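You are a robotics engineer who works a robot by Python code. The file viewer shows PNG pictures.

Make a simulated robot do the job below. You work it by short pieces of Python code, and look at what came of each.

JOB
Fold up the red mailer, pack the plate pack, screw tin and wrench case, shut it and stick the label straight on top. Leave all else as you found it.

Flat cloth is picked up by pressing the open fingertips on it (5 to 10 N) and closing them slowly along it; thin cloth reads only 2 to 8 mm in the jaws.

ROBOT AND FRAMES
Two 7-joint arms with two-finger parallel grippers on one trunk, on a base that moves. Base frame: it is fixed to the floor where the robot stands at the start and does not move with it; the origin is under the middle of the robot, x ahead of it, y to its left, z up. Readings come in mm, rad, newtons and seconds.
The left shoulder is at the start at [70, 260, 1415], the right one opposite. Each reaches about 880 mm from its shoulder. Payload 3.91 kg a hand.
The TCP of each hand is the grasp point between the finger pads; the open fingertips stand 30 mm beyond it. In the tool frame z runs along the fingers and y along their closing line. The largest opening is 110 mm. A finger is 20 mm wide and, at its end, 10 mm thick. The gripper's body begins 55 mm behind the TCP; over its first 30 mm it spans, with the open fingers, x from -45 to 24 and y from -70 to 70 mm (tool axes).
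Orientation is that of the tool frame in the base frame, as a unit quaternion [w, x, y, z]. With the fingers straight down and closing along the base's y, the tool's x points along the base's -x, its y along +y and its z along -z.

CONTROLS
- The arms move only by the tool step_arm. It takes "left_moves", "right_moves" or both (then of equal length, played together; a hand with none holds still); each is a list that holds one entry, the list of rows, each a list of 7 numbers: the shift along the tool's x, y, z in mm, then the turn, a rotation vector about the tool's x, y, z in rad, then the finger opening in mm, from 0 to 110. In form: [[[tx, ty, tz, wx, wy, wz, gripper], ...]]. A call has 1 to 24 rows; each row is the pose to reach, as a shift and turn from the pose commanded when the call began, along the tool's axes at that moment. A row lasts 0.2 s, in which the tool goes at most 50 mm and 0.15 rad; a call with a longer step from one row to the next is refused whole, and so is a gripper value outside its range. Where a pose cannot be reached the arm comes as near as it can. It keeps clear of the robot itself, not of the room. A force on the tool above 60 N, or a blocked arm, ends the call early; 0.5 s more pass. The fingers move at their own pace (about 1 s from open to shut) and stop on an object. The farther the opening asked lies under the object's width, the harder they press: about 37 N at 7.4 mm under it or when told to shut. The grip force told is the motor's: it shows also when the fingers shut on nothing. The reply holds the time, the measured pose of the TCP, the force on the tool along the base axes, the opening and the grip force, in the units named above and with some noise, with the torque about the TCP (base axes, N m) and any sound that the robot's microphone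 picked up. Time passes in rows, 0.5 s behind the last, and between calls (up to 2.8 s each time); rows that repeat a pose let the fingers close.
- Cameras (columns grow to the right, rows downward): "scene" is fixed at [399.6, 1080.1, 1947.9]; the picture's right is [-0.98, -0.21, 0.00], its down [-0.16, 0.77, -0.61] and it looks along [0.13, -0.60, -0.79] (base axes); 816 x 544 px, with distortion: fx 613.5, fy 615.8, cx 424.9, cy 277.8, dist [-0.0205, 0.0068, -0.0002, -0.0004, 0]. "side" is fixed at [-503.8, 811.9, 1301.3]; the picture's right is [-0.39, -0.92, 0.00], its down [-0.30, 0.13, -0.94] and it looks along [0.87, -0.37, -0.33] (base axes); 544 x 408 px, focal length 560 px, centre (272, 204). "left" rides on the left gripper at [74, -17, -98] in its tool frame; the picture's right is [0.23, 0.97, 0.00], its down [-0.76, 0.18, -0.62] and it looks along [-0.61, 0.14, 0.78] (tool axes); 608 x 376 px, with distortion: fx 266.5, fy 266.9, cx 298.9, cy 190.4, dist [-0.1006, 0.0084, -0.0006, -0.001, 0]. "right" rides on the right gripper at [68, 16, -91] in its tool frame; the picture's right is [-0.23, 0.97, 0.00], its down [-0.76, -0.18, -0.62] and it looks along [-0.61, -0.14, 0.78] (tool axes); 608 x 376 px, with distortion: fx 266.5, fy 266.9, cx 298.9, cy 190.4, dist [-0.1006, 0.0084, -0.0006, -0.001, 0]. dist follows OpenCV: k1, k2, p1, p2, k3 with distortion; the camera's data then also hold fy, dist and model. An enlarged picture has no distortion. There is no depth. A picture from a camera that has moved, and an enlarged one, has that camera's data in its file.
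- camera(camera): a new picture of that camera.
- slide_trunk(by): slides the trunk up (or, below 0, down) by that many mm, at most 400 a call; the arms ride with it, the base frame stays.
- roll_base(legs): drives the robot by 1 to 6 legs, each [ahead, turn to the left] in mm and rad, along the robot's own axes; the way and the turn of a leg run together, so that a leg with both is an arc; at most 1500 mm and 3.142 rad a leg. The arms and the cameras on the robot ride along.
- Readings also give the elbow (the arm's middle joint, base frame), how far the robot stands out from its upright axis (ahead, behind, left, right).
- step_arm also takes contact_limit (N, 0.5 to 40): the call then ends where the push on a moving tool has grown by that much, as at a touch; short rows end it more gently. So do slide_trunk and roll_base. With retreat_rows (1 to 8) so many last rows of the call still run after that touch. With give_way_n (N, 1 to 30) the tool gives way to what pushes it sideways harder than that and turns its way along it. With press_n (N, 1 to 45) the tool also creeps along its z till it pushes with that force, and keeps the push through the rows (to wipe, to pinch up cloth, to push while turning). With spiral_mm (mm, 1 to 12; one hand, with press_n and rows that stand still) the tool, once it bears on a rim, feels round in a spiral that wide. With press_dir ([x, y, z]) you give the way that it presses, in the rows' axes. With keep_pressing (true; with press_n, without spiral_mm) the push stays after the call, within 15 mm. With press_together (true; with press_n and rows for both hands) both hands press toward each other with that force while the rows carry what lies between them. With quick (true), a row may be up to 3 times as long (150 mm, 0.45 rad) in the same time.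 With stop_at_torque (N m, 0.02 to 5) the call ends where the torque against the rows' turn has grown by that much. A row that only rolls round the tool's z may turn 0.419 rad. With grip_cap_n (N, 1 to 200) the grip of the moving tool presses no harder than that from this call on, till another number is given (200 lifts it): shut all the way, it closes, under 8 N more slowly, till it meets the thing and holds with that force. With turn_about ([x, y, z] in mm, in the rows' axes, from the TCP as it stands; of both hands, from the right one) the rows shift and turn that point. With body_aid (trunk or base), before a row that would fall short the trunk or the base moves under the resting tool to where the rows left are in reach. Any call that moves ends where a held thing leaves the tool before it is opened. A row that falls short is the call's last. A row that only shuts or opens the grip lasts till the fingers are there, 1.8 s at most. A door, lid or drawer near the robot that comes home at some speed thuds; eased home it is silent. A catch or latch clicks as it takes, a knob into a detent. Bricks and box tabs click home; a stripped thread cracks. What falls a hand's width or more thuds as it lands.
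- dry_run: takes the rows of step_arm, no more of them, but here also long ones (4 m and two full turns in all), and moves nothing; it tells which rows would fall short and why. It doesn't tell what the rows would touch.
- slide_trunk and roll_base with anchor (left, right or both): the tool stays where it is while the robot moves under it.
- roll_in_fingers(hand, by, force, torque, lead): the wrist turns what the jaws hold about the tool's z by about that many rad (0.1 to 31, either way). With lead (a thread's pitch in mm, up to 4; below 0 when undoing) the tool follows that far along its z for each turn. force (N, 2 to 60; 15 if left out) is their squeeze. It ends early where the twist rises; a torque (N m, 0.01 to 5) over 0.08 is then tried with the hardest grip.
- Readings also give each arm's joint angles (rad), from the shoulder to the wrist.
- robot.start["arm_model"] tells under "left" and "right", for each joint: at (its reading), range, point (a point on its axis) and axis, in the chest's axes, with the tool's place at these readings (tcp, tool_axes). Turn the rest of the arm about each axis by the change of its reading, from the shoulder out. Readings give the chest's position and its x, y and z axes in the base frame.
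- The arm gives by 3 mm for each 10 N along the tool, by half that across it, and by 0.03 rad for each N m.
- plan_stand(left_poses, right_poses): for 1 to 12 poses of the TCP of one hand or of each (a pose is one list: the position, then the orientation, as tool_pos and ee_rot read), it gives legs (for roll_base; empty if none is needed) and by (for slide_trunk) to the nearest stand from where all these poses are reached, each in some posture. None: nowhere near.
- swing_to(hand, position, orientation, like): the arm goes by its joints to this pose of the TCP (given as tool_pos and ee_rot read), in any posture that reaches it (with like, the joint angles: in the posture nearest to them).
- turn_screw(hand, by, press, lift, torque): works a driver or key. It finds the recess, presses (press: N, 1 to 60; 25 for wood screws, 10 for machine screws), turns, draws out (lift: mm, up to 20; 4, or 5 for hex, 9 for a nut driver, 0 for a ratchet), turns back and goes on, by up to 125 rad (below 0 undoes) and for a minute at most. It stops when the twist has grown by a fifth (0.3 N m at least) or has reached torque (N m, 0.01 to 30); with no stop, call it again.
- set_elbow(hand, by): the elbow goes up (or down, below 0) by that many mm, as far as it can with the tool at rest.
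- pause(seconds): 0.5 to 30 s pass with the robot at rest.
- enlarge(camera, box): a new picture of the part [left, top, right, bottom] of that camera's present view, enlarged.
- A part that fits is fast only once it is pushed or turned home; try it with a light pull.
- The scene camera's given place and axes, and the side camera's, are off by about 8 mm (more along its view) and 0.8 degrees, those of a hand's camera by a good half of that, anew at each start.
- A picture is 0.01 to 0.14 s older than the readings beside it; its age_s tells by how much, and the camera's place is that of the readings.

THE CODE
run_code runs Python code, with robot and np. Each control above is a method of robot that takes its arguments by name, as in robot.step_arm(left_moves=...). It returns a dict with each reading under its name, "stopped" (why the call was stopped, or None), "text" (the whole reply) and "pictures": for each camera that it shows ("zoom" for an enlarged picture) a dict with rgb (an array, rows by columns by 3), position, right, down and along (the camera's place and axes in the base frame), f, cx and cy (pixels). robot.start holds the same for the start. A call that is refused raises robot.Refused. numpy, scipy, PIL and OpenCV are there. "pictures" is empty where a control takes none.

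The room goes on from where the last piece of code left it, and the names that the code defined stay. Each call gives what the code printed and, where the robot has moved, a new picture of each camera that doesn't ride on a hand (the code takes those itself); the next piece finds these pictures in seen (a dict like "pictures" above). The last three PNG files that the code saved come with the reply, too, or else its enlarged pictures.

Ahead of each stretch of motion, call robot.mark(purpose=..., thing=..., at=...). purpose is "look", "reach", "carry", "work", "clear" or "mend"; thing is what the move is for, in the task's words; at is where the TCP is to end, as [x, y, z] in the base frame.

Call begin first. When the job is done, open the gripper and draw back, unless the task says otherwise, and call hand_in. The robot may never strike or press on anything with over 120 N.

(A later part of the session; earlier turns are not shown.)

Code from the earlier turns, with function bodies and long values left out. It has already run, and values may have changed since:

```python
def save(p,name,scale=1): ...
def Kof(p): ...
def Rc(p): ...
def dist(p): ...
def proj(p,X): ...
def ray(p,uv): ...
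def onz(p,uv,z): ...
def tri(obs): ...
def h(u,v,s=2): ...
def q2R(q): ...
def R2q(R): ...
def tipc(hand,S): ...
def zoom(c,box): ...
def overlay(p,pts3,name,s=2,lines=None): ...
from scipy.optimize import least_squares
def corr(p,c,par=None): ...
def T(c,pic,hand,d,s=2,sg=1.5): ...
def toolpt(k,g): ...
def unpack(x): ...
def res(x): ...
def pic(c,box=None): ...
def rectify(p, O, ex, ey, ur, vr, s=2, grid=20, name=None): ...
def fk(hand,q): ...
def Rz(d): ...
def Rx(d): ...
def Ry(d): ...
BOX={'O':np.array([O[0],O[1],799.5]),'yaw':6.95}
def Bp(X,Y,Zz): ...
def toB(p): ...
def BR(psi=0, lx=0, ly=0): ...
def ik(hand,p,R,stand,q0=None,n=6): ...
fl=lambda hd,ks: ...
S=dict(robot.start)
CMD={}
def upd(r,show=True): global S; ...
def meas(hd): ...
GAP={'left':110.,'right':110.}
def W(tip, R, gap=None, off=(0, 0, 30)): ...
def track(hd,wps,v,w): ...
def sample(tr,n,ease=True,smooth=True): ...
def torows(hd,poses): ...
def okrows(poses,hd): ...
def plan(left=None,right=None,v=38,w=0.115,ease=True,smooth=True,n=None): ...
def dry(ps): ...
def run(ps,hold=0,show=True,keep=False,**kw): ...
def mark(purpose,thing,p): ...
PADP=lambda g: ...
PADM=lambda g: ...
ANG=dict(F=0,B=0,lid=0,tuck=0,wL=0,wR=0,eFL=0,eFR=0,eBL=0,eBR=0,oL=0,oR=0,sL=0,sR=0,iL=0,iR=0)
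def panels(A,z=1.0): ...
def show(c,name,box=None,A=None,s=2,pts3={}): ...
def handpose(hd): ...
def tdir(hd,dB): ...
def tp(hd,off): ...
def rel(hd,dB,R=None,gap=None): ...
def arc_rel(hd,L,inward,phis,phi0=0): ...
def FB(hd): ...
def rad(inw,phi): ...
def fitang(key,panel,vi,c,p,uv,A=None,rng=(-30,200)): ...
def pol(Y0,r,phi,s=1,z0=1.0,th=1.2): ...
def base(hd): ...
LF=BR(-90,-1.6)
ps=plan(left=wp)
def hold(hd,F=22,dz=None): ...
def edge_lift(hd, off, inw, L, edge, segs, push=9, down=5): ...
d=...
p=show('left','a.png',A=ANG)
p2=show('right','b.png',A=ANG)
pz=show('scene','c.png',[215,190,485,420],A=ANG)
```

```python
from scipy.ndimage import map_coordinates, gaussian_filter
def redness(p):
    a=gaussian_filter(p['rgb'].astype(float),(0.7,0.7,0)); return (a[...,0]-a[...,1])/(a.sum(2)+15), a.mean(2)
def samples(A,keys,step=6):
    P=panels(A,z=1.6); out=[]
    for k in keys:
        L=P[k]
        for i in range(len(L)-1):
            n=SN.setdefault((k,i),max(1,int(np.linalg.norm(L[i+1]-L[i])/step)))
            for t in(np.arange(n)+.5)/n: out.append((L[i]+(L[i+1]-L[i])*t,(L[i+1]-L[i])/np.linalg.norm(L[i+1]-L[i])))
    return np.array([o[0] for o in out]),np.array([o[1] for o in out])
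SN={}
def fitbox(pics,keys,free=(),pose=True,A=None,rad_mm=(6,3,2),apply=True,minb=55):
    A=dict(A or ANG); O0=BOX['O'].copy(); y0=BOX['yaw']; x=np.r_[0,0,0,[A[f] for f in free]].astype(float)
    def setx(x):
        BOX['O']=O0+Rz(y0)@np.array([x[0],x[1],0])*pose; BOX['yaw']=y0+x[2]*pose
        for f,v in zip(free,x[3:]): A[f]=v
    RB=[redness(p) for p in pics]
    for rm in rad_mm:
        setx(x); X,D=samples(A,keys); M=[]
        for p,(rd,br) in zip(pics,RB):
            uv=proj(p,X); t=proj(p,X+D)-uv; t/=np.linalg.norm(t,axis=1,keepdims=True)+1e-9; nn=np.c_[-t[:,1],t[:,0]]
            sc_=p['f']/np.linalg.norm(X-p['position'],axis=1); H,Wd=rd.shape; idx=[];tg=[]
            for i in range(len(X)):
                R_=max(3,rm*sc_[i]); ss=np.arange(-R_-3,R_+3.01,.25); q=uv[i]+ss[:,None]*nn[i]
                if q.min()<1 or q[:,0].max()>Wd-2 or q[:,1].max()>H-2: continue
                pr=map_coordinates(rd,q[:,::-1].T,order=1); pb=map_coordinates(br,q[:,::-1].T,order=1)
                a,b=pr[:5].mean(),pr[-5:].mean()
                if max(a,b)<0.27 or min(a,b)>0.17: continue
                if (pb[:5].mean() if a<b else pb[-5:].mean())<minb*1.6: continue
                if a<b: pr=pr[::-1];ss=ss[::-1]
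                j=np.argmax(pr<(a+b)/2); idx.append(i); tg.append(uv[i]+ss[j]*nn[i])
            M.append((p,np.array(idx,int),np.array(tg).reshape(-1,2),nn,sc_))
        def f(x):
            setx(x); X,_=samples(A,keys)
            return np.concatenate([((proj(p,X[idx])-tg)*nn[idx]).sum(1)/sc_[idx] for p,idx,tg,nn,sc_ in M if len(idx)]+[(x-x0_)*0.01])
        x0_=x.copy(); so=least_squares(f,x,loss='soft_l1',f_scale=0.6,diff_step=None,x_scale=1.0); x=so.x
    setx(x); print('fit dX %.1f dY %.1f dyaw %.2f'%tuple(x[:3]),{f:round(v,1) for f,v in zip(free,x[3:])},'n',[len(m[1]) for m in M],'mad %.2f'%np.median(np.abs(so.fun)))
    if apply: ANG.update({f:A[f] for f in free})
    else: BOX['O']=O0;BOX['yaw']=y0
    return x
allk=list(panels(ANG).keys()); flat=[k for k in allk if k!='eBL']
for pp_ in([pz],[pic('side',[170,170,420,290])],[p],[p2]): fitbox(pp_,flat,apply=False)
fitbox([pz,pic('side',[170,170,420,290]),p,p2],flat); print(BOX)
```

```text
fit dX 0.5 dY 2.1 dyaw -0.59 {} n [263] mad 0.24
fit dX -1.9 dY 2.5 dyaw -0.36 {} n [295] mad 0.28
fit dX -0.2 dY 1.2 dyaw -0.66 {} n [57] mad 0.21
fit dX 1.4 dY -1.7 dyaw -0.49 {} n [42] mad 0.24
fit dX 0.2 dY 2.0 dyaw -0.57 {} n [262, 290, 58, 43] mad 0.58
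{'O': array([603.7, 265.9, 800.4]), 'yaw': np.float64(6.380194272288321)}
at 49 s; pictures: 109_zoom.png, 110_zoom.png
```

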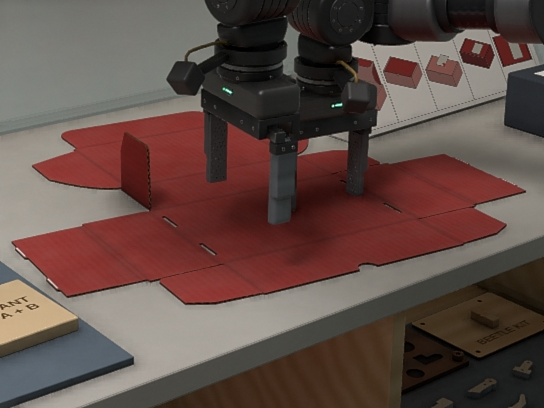

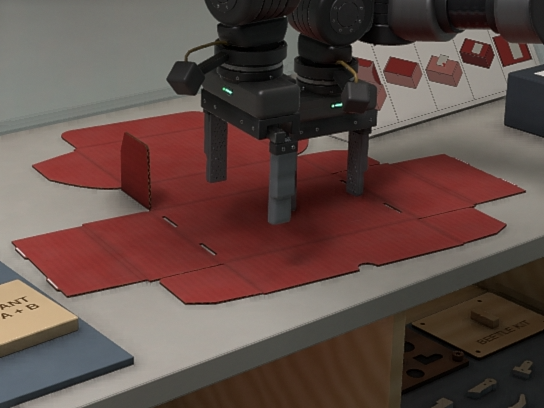

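```python
LF=BR(-90,-1.6); o=PADM(110)
ps=plan(left=[W((-152,64,26),LF,110,o),W((-161.5,56,6),LF,110,o)],v=20)
mark('mend','red mailer',ps['left'][-1][0])
r=run(ps,show=False); print(tp('left',o))
def touch_down(hd,off,inw,edge,down=4,stand=4.0):
    inw=np.array(inw,float); pp=tp(hd,off); out=pp@(-inw)-edge
    ps=plan(**{hd:[rel(hd,inw*(out-stand)*0.6+[0,0,-(pp[2]-0.3)])]},v=4,ease=False)
    run(ps,hold=3,press_n=down,press_dir=tdir(hd,(0,0,-1)),keep_pressing=True,show=False)
    pp=tp(hd,off); out=pp@(-inw)-edge; print('down',pp,FB(hd))
    return pp[2]<0.8 and out>0.5
def fingers(hd,g,n=1,**kw):
    r=robot.step_arm(**{hd+'_moves':[[[0,0,0,0,0,0,float(g)]]*n]},**kw); GAP[hd]=g; return upd(r,False)
def padpos(hd,s): return tp(hd,(0,s*S[hd+'_finger_gap']/2,30))
if touch_down('left',o,(1,0,0),156.5):
    mark('work','red mailer',meas('left')[0])
    r=fingers('left',0,grip_cap_n=4); upd(r); print(padpos('left',-1))
p=show('left','a.png',[130,50,290,170])
```

```text
[-159.7   55.3    2.6]
down [-159.5   55.2   -0.1] [0.4 0.4 5. ]
t 57.6 stopped: None
  left B tcp [-106.4   53.8   31. ] tip [-105.6   53.8    1. ] F [-3.2  0.9  4.2] gap 101.4 2.8 q [1.3, 0.2, -2.08, 1.7, -1.03, -0.36, 1.44]
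  right B tcp [ 14.3 -59.2  32.1] tip [ 14.3 -59.2   2.1] F [-0.8 -1.2 20.4] gap 80.0 0.0 q [0.62, -0.22, -0.27, 0.92, -1.16, -1.59, 1.53]
  >> left joints allow a turn about the tool's z of: [4.538, -1.745]
[-156.2   53.8   -0.4]
at 58 s; pictures: scene, side, a.png
```

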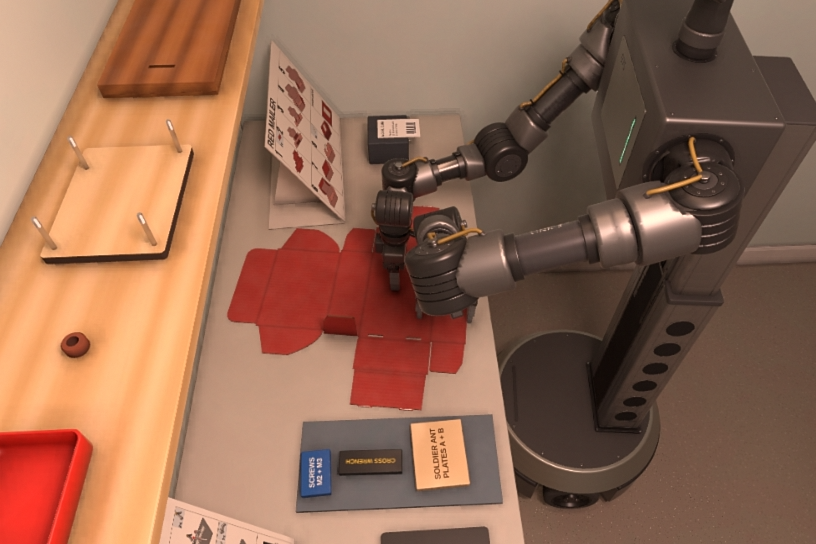

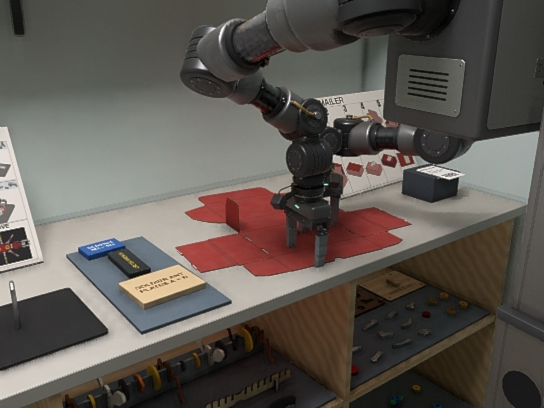

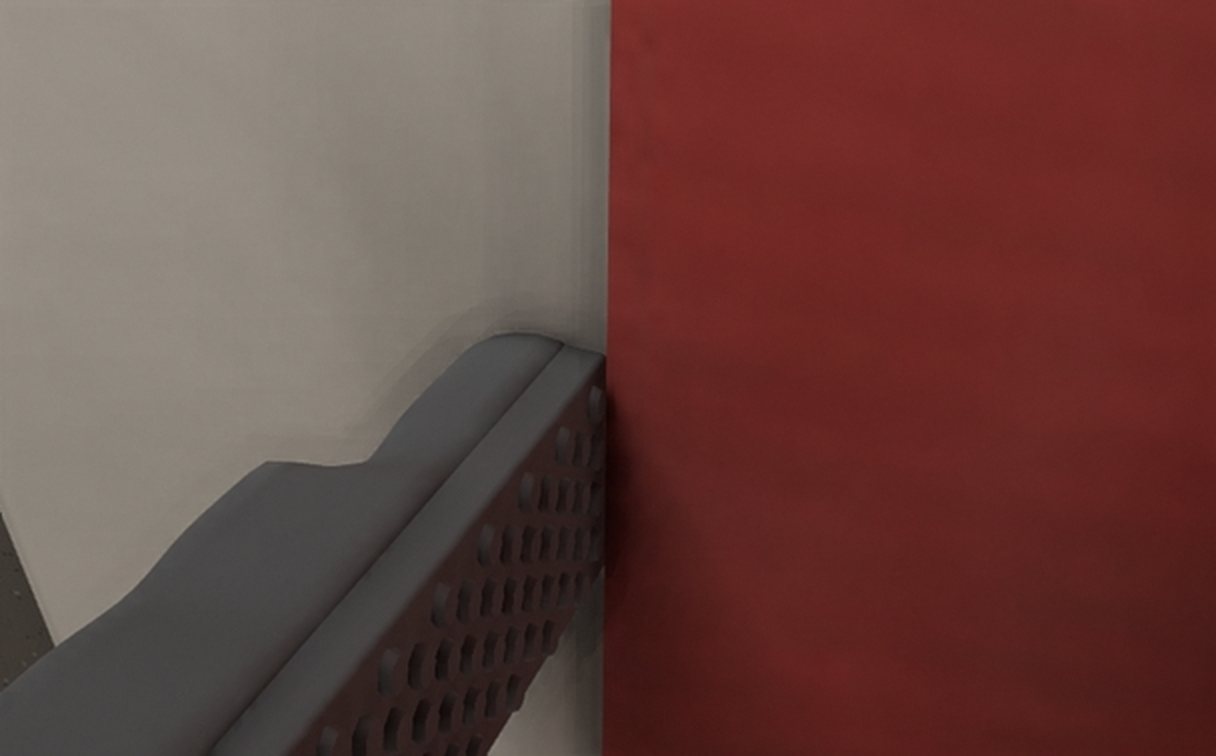

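```python
ps={'left':arc_rel('left',77.5,(1,0,0),[0.7,1.6,3,5,7.5,10.5,14])}
mark('work','red mailer',ps['left'][-1][0])
r=run(ps,grip_cap_n=5,keep=True); print(padpos('left',-1))
p=show('left','a.png',[130,50,290,170])
```

```text
t 58.9 stopped: stopped in row 4 (right hand): the force on the tool passed its limit at 85 N (the readings are from after the stop); the commanded pose is now the measured one
  left B tcp [-104.4   53.9   31.8] tip [-103.6   53.9    1.8] F [-0.9  0.7  1.5] gap 91.1 0.2 q [1.3, 0.2, -2.08, 1.71, -1.04, -0.36, 1.45]
  right B tcp [ 15.7 -61.1  32.4] tip [ 15.6 -61.1   2.4] F [ 1.6 -0.5  2.1] gap 80.1 0.2 q [0.62, -0.22, -0.26, 0.92, -1.17, -1.6, 1.54]
  >> left joints allow a turn about the tool's z of: [4.538, -1.745] | stops so far: 1, the hardest at 85 N | stopped in row 4 (right hand): the force on the tool passed its limit at 85 N (the readings are from after the stop); the commanded pose is now the measured one
[-149.1   54.     0.6]
at 59 s; hardest force stop 85 N; pictures: scene, side, a.png
```

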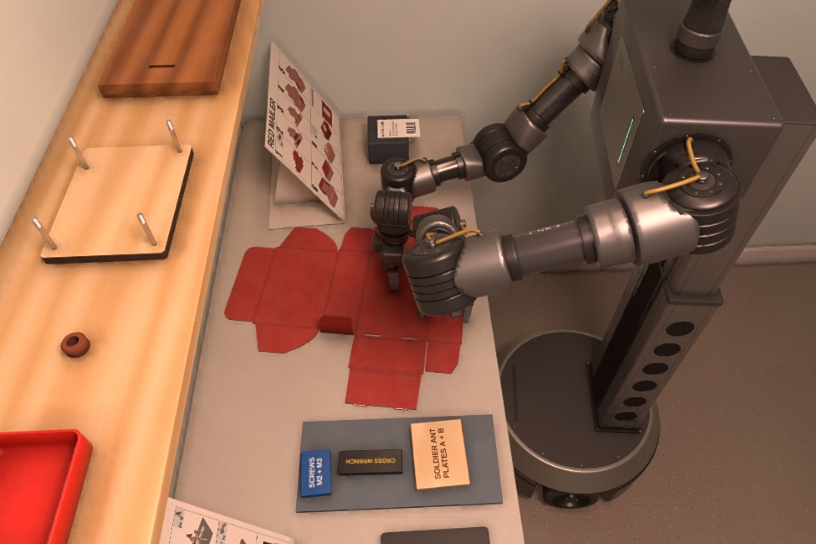

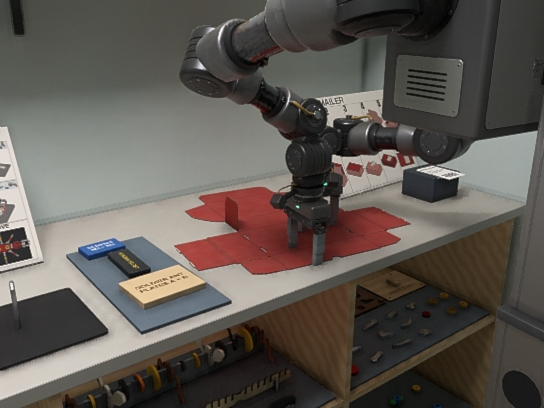

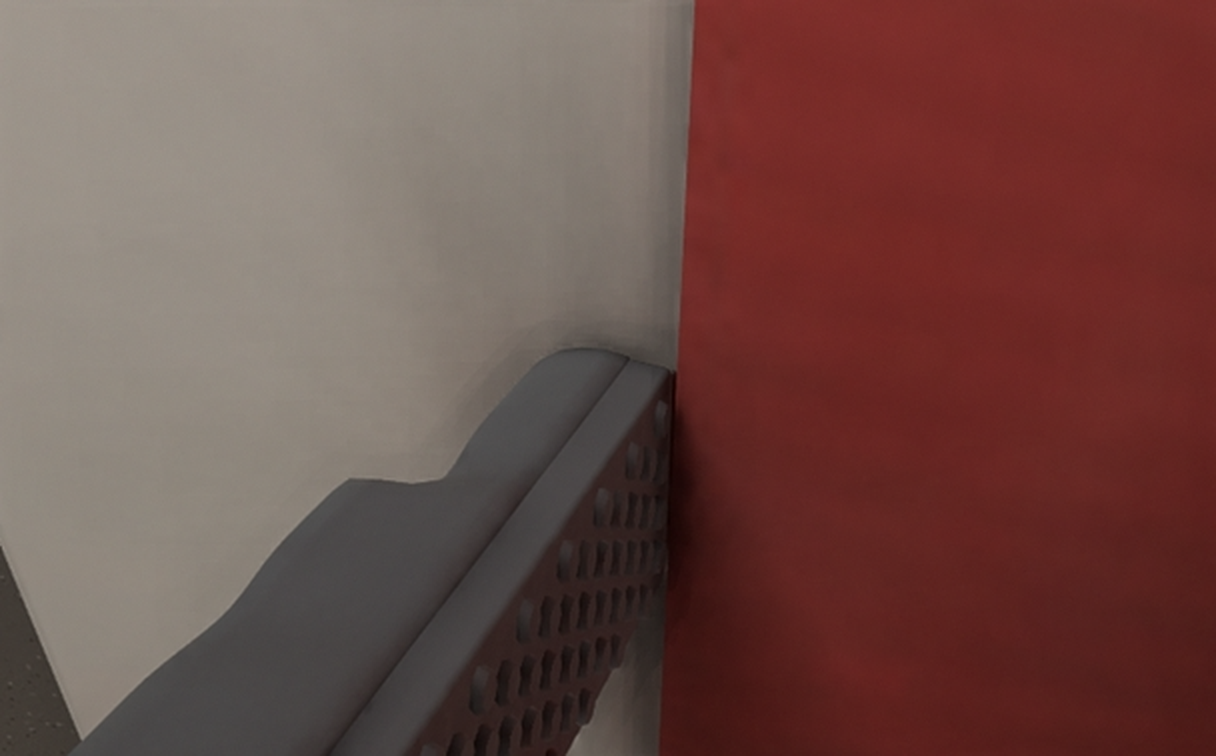

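```python
pz=pic('scene',[215,190,485,420]); pd_=pic('side',[170,170,420,290])
fitbox([pz,pd_,pic('left'),pic('right')],flat,rad_mm=(12,8,4,2)); print(BOX)
overlay(pz,{},'c.png',2,list(panels(ANG).values())); save(pd_,'b.png',2)
print(padpos('left',-1),tp('right',(0,0,30)))
```

```text
fit dX 20.0 dY 0.5 dyaw -0.62 {} n [270, 282, 39, 43] mad 0.70
{'O': array([623.5, 268.5, 800.4]), 'yaw': np.float64(5.7586734445321985)}
[-169.7   51.7    0.6] [ -3.7 -61.6   2.4]
at 61 s; pictures: c.png, b.png
```

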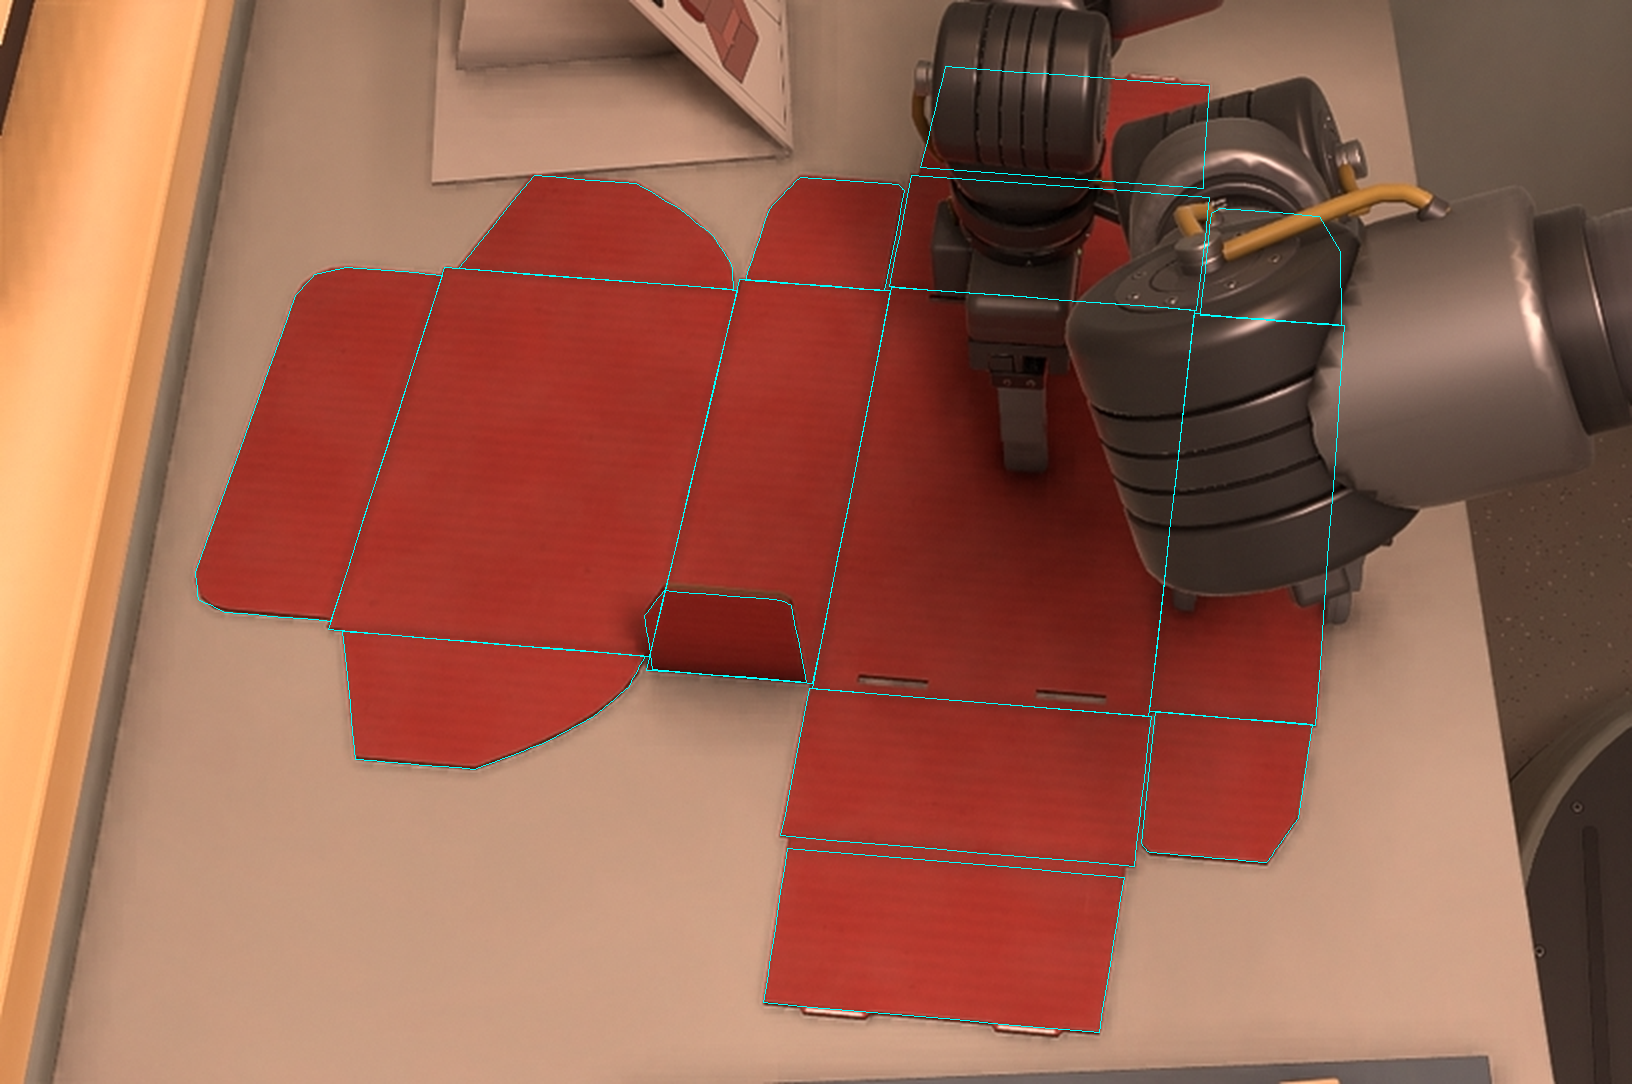

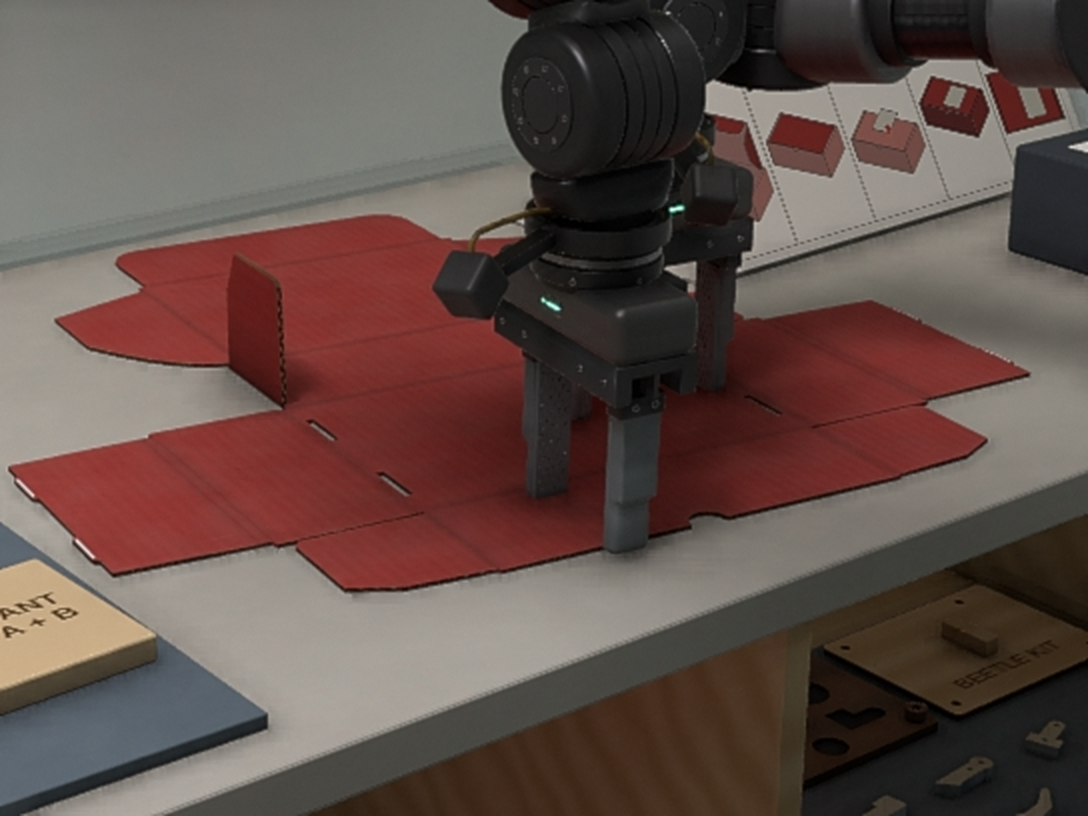

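```python
CMD.clear()
dn=Rz(BOX['yaw']).T@np.array([-np.cos(np.radians(11)),-np.sin(np.radians(11)),0])*35
bR=base('right'); bL=base('left'); print(toB(bR[0]),toB(bL[0]))
def P_(hd,d,R=None,g=None): w=rel(hd,d,R,g); return (w[0],w[1],GAP[hd] if g is None else g)
Rr=[P_('right',(0,0,-3.5)),P_('right',(0,0,-3.5))]+[P_('right',dn*f+[0,0,-3.5]) for f in(.12,.35,.65,.88,1)]+[P_('right',dn+[0,0,6]),P_('right',dn+[8,8,10],g=100),P_('right',dn+[18,18,8],g=100),P_('right',dn+[22,21,4],g=100)]
Ll=[P_('left',(0,0,6),g=100),P_('left',(-2,0,13),g=110)]+[P_('left',np.array([-1.5,-3.5,0])+np.array([-11,0,0])*f+[0,0,14-6*f],g=110) for f in np.linspace(.1,1,9)]
mark('mend','red mailer',Rr[-1][0])
r=run({'left':Ll,'right':Rr},grip_cap_n=200)
BOX['O']=Bp(*dn)
pz=pic('scene',[215,190,485,420]); pd_=pic('side',[170,170,420,290])
fitbox([pz,pd_,pic('left'),pic('right')],flat,rad_mm=(12,8,4,2)); print(BOX)
overlay(pz,{},'c.png',2,list(panels(ANG).values())); show('left','b.png',A=ANG)
print(padpos('left',-1),tp('right',(0,0,30)))
```

```text
[ -3.6 -61.6  32.4] [-124.9   52.1   31.8]
t 66.8 stopped: None
  left B tcp [-140.6   48.9   40.5] tip [-139.8   48.8   10.5] F [ 0.3 -0.3 -0.5] gap 109.6 0.0 q [1.3, 0.2, -2.07, 1.77, -1.07, -0.39, 1.51]
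  right B tcp [-15.  -43.8  37. ] tip [-15.2 -43.8   7. ] F [0.5 0.1 0.4] gap 100.3 0.1 q [1.19, -0.12, -1.76, 0.91, -1.23, -0.21, 2.63]
  >> left joints allow a turn about the tool's z of: [4.712, -1.571] | right joints allow a turn about the tool's z of: [1.222, -6.109] | stops so far: 1, the hardest at 85 N
fit dX 27.4 dY 3.6 dyaw -0.49 {} n [266, 285, 45, 39] mad 0.56
{'O': array([616. , 268.2, 800.4]), 'yaw': np.float64(5.273508127236932)}
[-187.5   46.5    9. ] [ -7.3 -44.2   7. ]
at 67 s; pictures: scene, side, c.png, b.png
```

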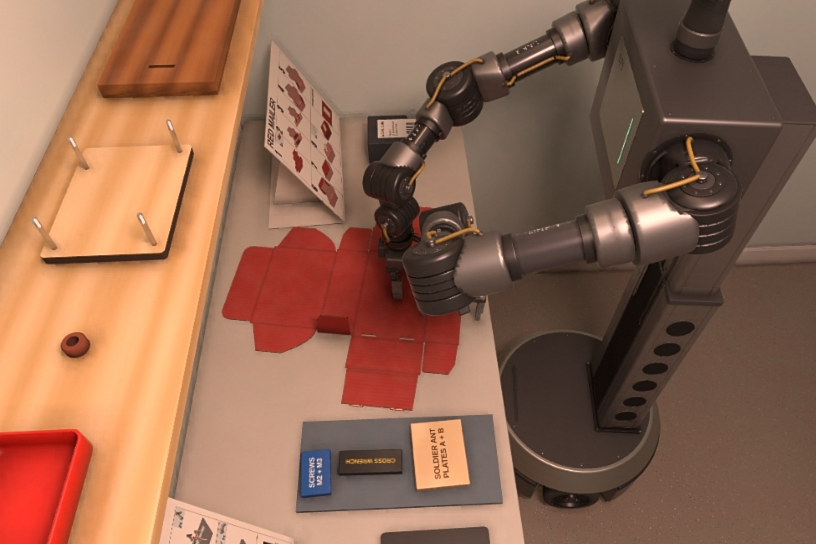

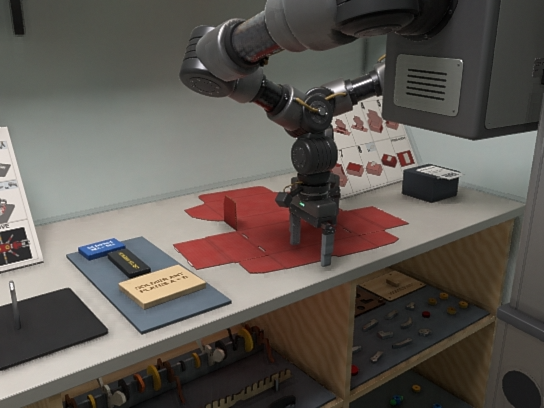

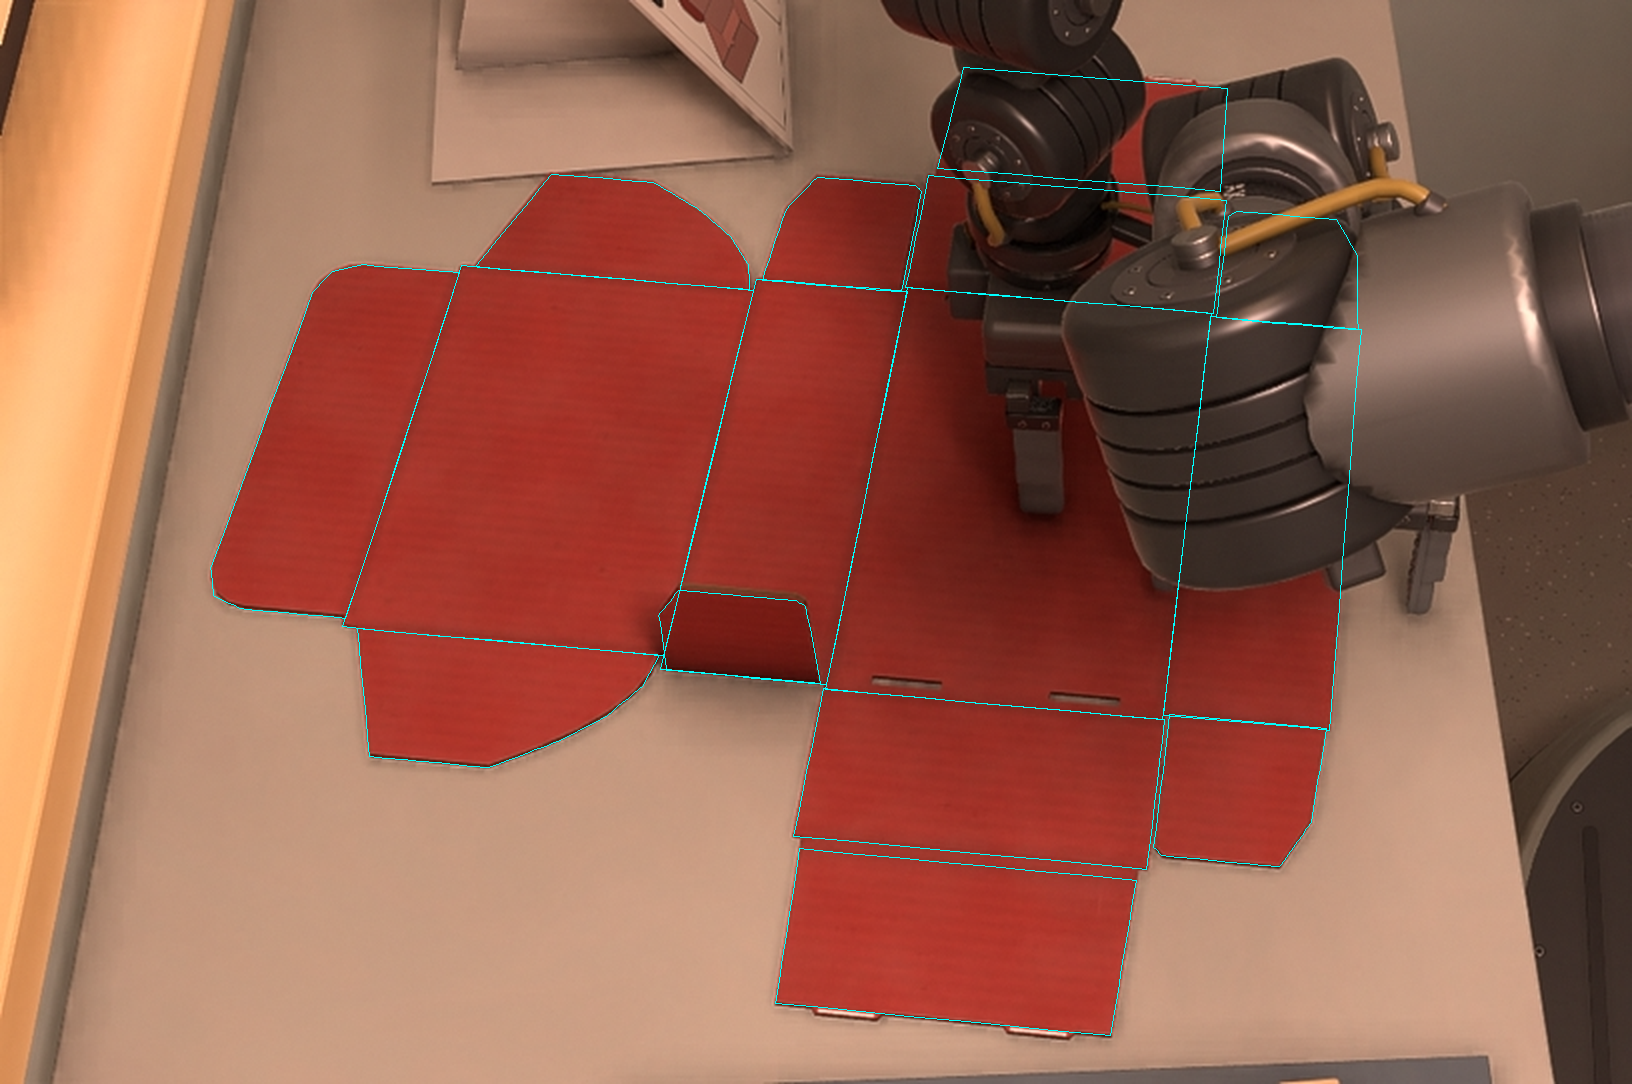

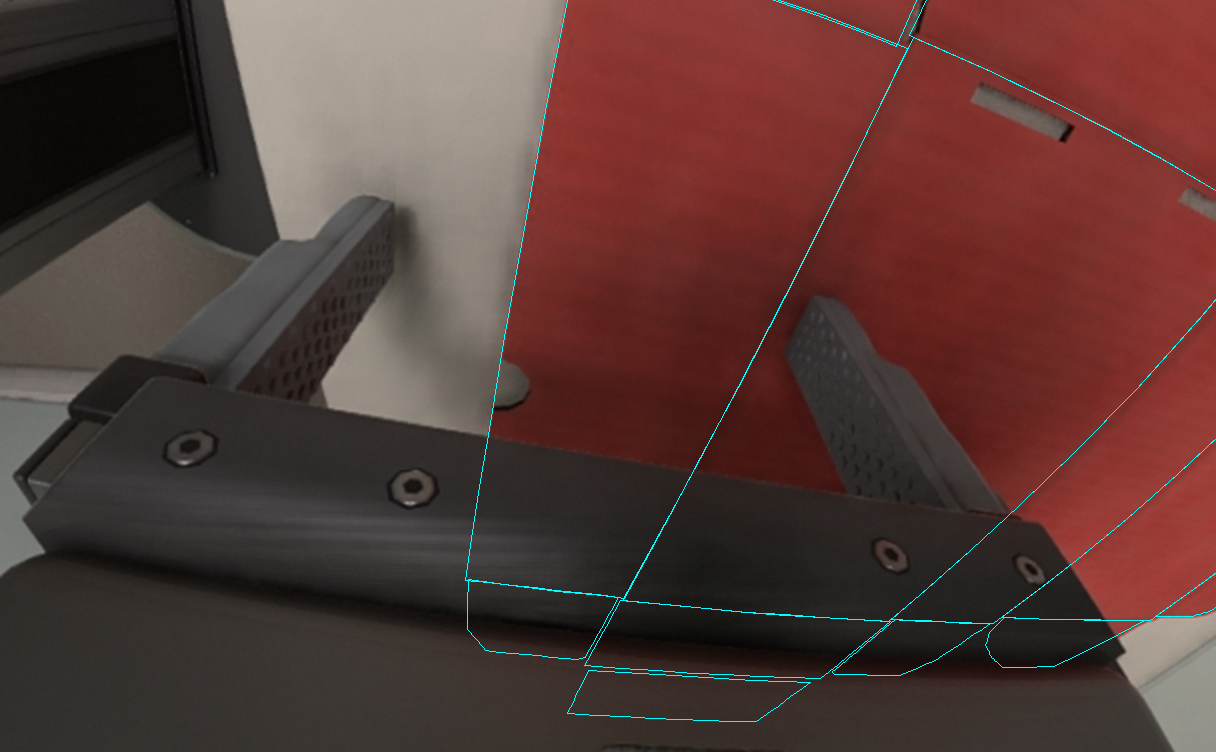

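```python
LF=BR(-90,-1.6); o=PADM(110)
ps=plan(left=[W((-161,46,5),LF,110,o)],right=[W((18,-42,6),BR(),100)],v=12)
mark('mend','red mailer',ps['left'][-1][0])
r=run(ps,show=False); print(tp('left',o),tp('right',(0,0,30)))
r=hold('right',36); print(r['right_ft_torque'])
def edge_lift(hd,s,inw,L,edge,segs,push=12,down=3):
    inw=np.array(inw,float); off=(0,s*GAP[hd]/2,30)
    mark('reach','red mailer',meas(hd)[0])
    if not touch_down(hd,off,inw,edge,down): print('not on the bench'); return False
    out=tp(hd,off)@(-inw)-edge
    ps=plan(**{hd:[rel(hd,inw*(out+0.8))]},v=2,ease=False)
    mark('work','red mailer',ps[hd][-1][0])
    r=run(ps,hold=3,press_n=push,press_dir=tdir(hd,inw),keep_pressing=True,show=False)
    pp=tp(hd,off); print('edge',pp,FB(hd),r['stopped'])
    if r['stopped'] or pp[2]>0.9 or abs(pp@(-inw)-edge)>3.5: print('edge not as expected'); return False
    return lift_segs(hd,off,inw,L,pp@(-inw),segs,0)
def lift_segs(hd,off,inw,L,edge,segs,f0):
    inw=np.array(inw,float)
    for phis,d,F in segs:
        ps={hd:arc_rel(hd,L,inw,phis,f0)}
        mark('work','red mailer',ps[hd][-1][0])
        r=run(ps,press_n=F,press_dir=tdir(hd,rad(inw,d)),keep_pressing=True,show=False)
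        pp=tp(hd,off); u=pp@(-inw)-(edge-L); f0=np.degrees(np.arctan2(pp[2]-0.5,u)); rr=np.hypot(u,pp[2]-0.5)
        print('seg',pp,FB(hd),'phi %.1f r %.1f'%(f0,rr),r['stopped'])
        if r['stopped'] or np.linalg.norm(FB(hd))<2: return False
    return True
SEG1=([0.7,1.6,3,5,7.5,10.5,14],0,12)
ok=edge_lift('left',-1,(1,0,0),77.5,156.5,[SEG1,([17,21,26,31,36,41,46,51,55],28,11)])
print(ok); upd(S)
p=show('left','b.png'); pz=show('side','c.png',[205,165,365,285])
```

```text
[-161.1   44.5    3.6] [ 16.5 -41.8   5. ]
t 69.0 stopped: None
  left B tcp [-110.7   44.7   36.8] tip [-109.9   44.8    6.8] F [ 0.3 -0.2  0.9] gap 109.6 0.0 q [1.3, 0.18, -2.06, 1.66, -1.05, -0.34, 1.41]
  right B tcp [ 17.4 -42.2  31. ] tip [ 17.5 -42.2   1. ] F [-2.9 -4.3 36.2] gap 100.3 0.0 q [1.18, -0.19, -1.79, 0.68, -1.19, -0.14, 2.52]
  >> right joints allow a turn about the tool's z of: [1.745, -6.109] | stops so far: 1, the hardest at 85 N
[-0.08, 0.22, -0.01]
down [-162.3   44.     0.8] [-1.   0.2  2.5]
edge [-155.5   45.2    1.1] [-11.5   1.7   4.2] None
edge not as expected
False
t 71.9 stopped: None
  left B tcp [-101.1   45.1   32.1] tip [-100.5   45.2    2.1] F [-11.5   1.7   4.2] gap 110.0 1.6 q [1.29, 0.18, -2.06, 1.61, -1.04, -0.31, 1.36]
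  right B tcp [ 17.7 -42.1  31.1] tip [ 17.9 -42.    1.1] F [-0.6 -3.4 34.6] gap 100.2 0.1 q [1.18, -0.19, -1.79, 0.68, -1.18, -0.14, 2.52]
  >> left joints allow a turn about the tool's z of: [4.538, -1.745] | stops so far: 1, the hardest at 85 N
at 72 s; pictures: scene, side, b.png, c.png
```

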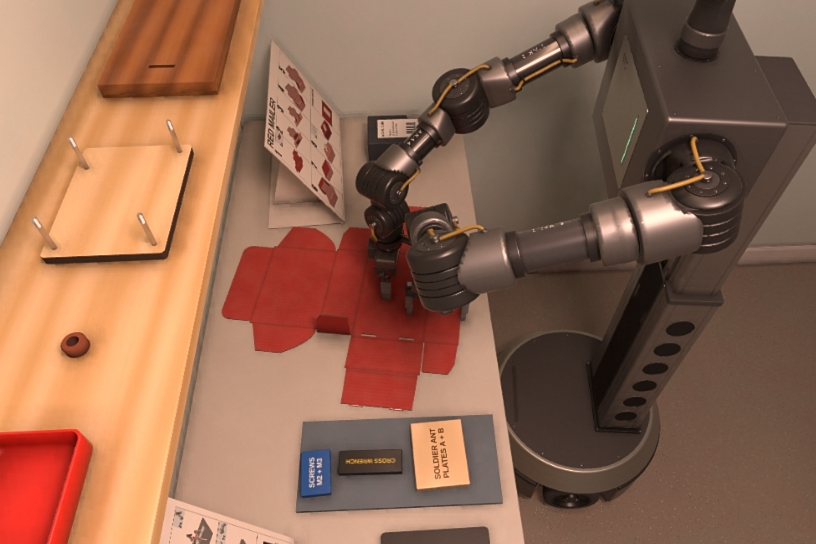

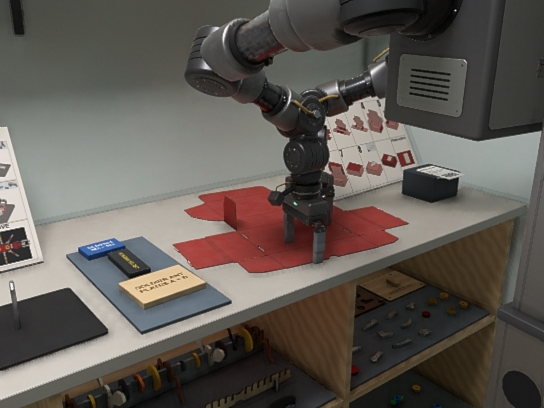

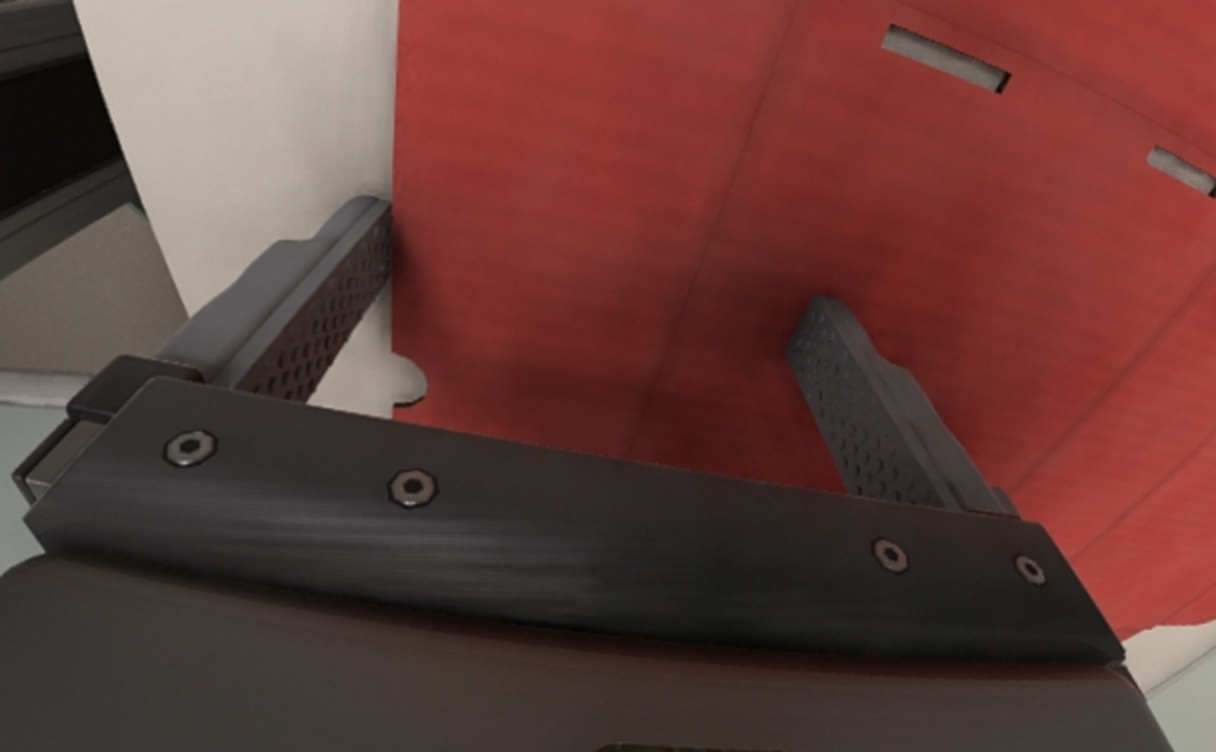

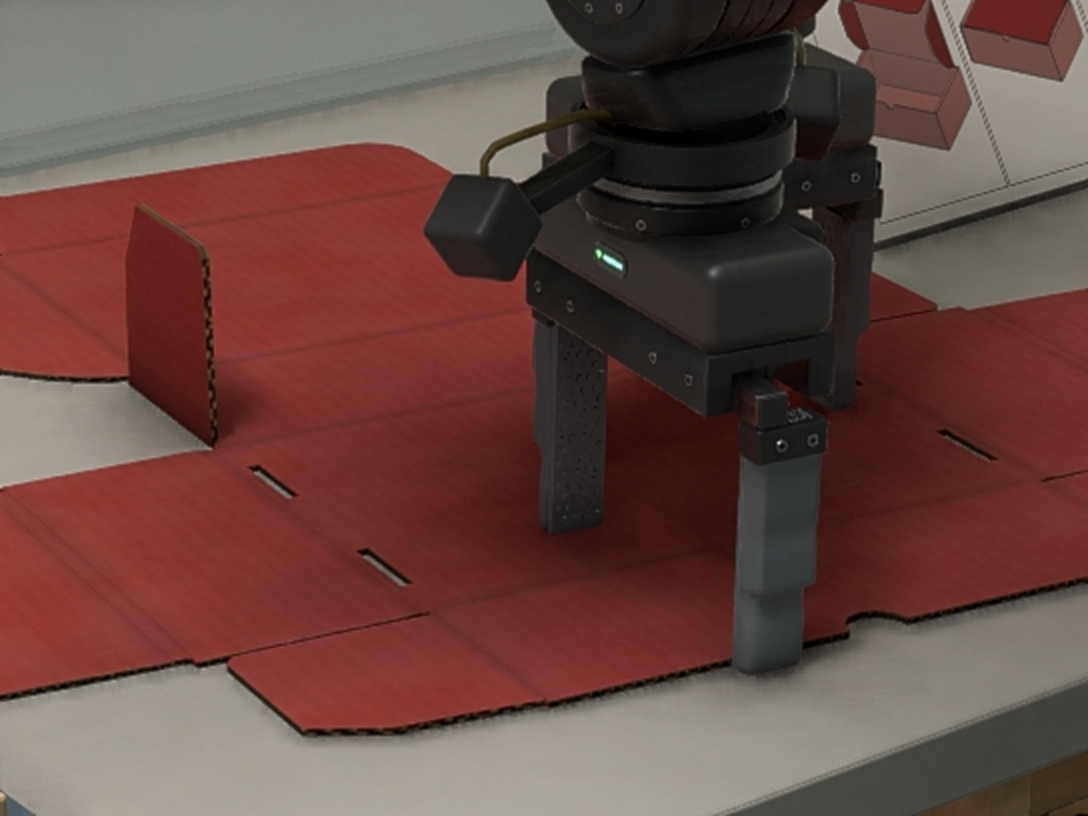

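```python
print([round(float(x),2) for x in Rz(BOX['yaw']).T@np.array(S['left_ft_torque'])],tp('left',PADM(110)),tp('left',PADP(110)))
for i in range(3):
    p_,R_=handpose('left'); print(toB(p_+R_@np.array(PADM(110))),toB(p_+R_@np.array(PADP(110))))
show('side','a.png',[295,245,345,283]); show('left','b.png',[150,70,240,150])
```

```text
[0.01, 0.09, -0.09] [-155.5   45.2    1.1] [-45.5  45.2   3.1]
[-156.4   47.3   -0.4] [-46.5  47.2   1.6]
[-156.4   47.3   -0.4] [-46.5  47.2   1.6]
[-156.4   47.3   -0.4] [-46.5  47.2   1.6]
at 72 s; pictures: a.png, b.png
```

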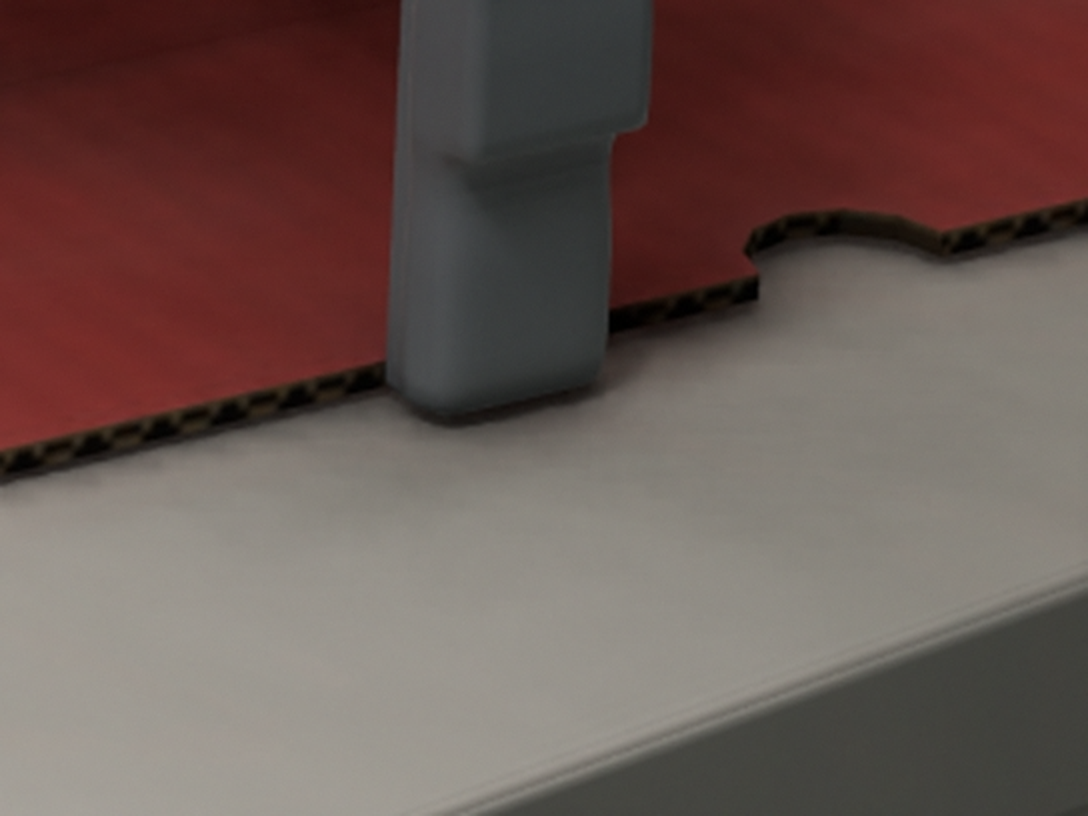

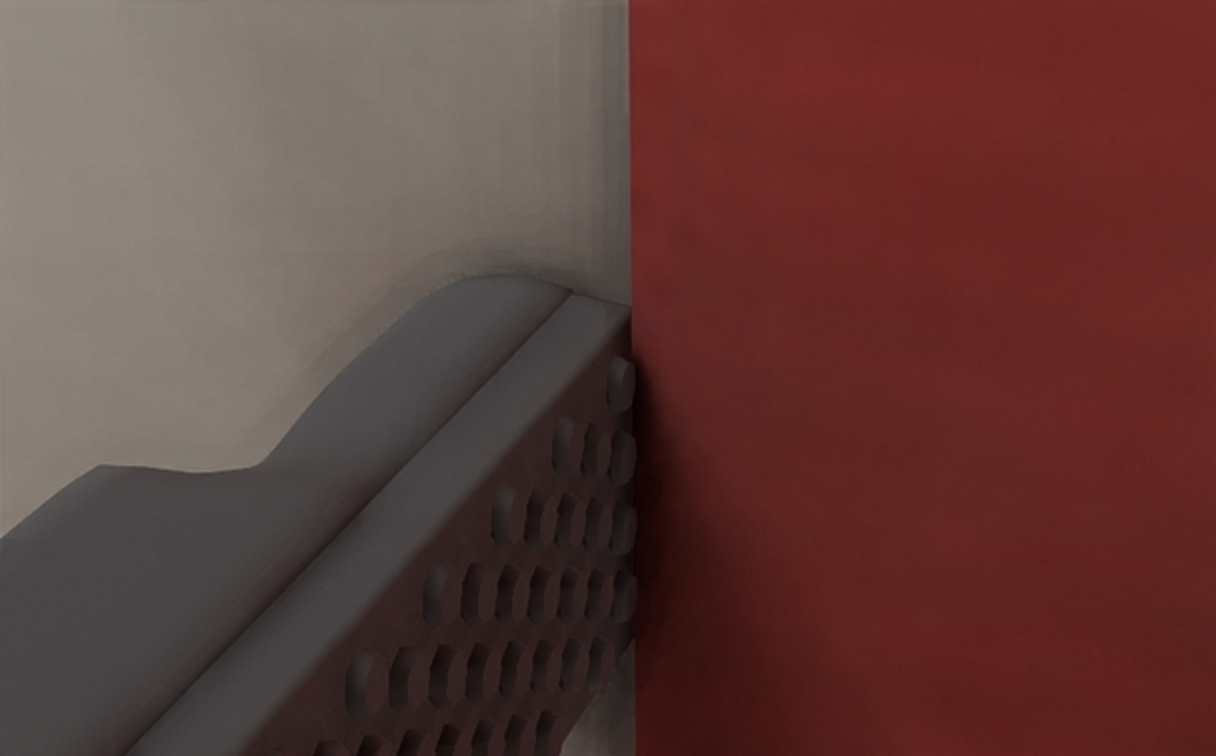

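```python
ok=lift_segs('left',PADM(110),(1,0,0),77.5,155.5,[SEG1,([17,21,26,31,36,41,46,51,55],28,11)],0)
print(ok); upd(S)
p=show('left','b.png'); pz=show('side','c.png',[205,165,365,285])
```

```text
seg [-153.9   45.    16.1] [-10.3   1.9  -2.3] phi 11.6 r 77.4 None
seg [-110.7   44.2   62.2] [-0.7  0.1  0.3] phi 62.1 r 69.9 None
False
t 76.2 stopped: None
  left B tcp [-56.6  44.4  93.7] tip [-55.8  44.4  63.7] F [-0.7  0.1  0.3] gap 109.9 0.0 q [1.41, 0.19, -1.98, 1.61, -1.13, -0.19, 1.36]
  right B tcp [ 16.3 -41.6  31.3] tip [ 16.6 -41.6   1.3] F [-2.6 -3.6 36.4] gap 100.2 0.1 q [1.18, -0.19, -1.79, 0.69, -1.19, -0.14, 2.52]
  >> left joints allow a turn about the tool's z of: [2.094, -1.745] | stops so far: 1, the hardest at 85 N
at 76 s; pictures: scene, side, b.png, c.png
```

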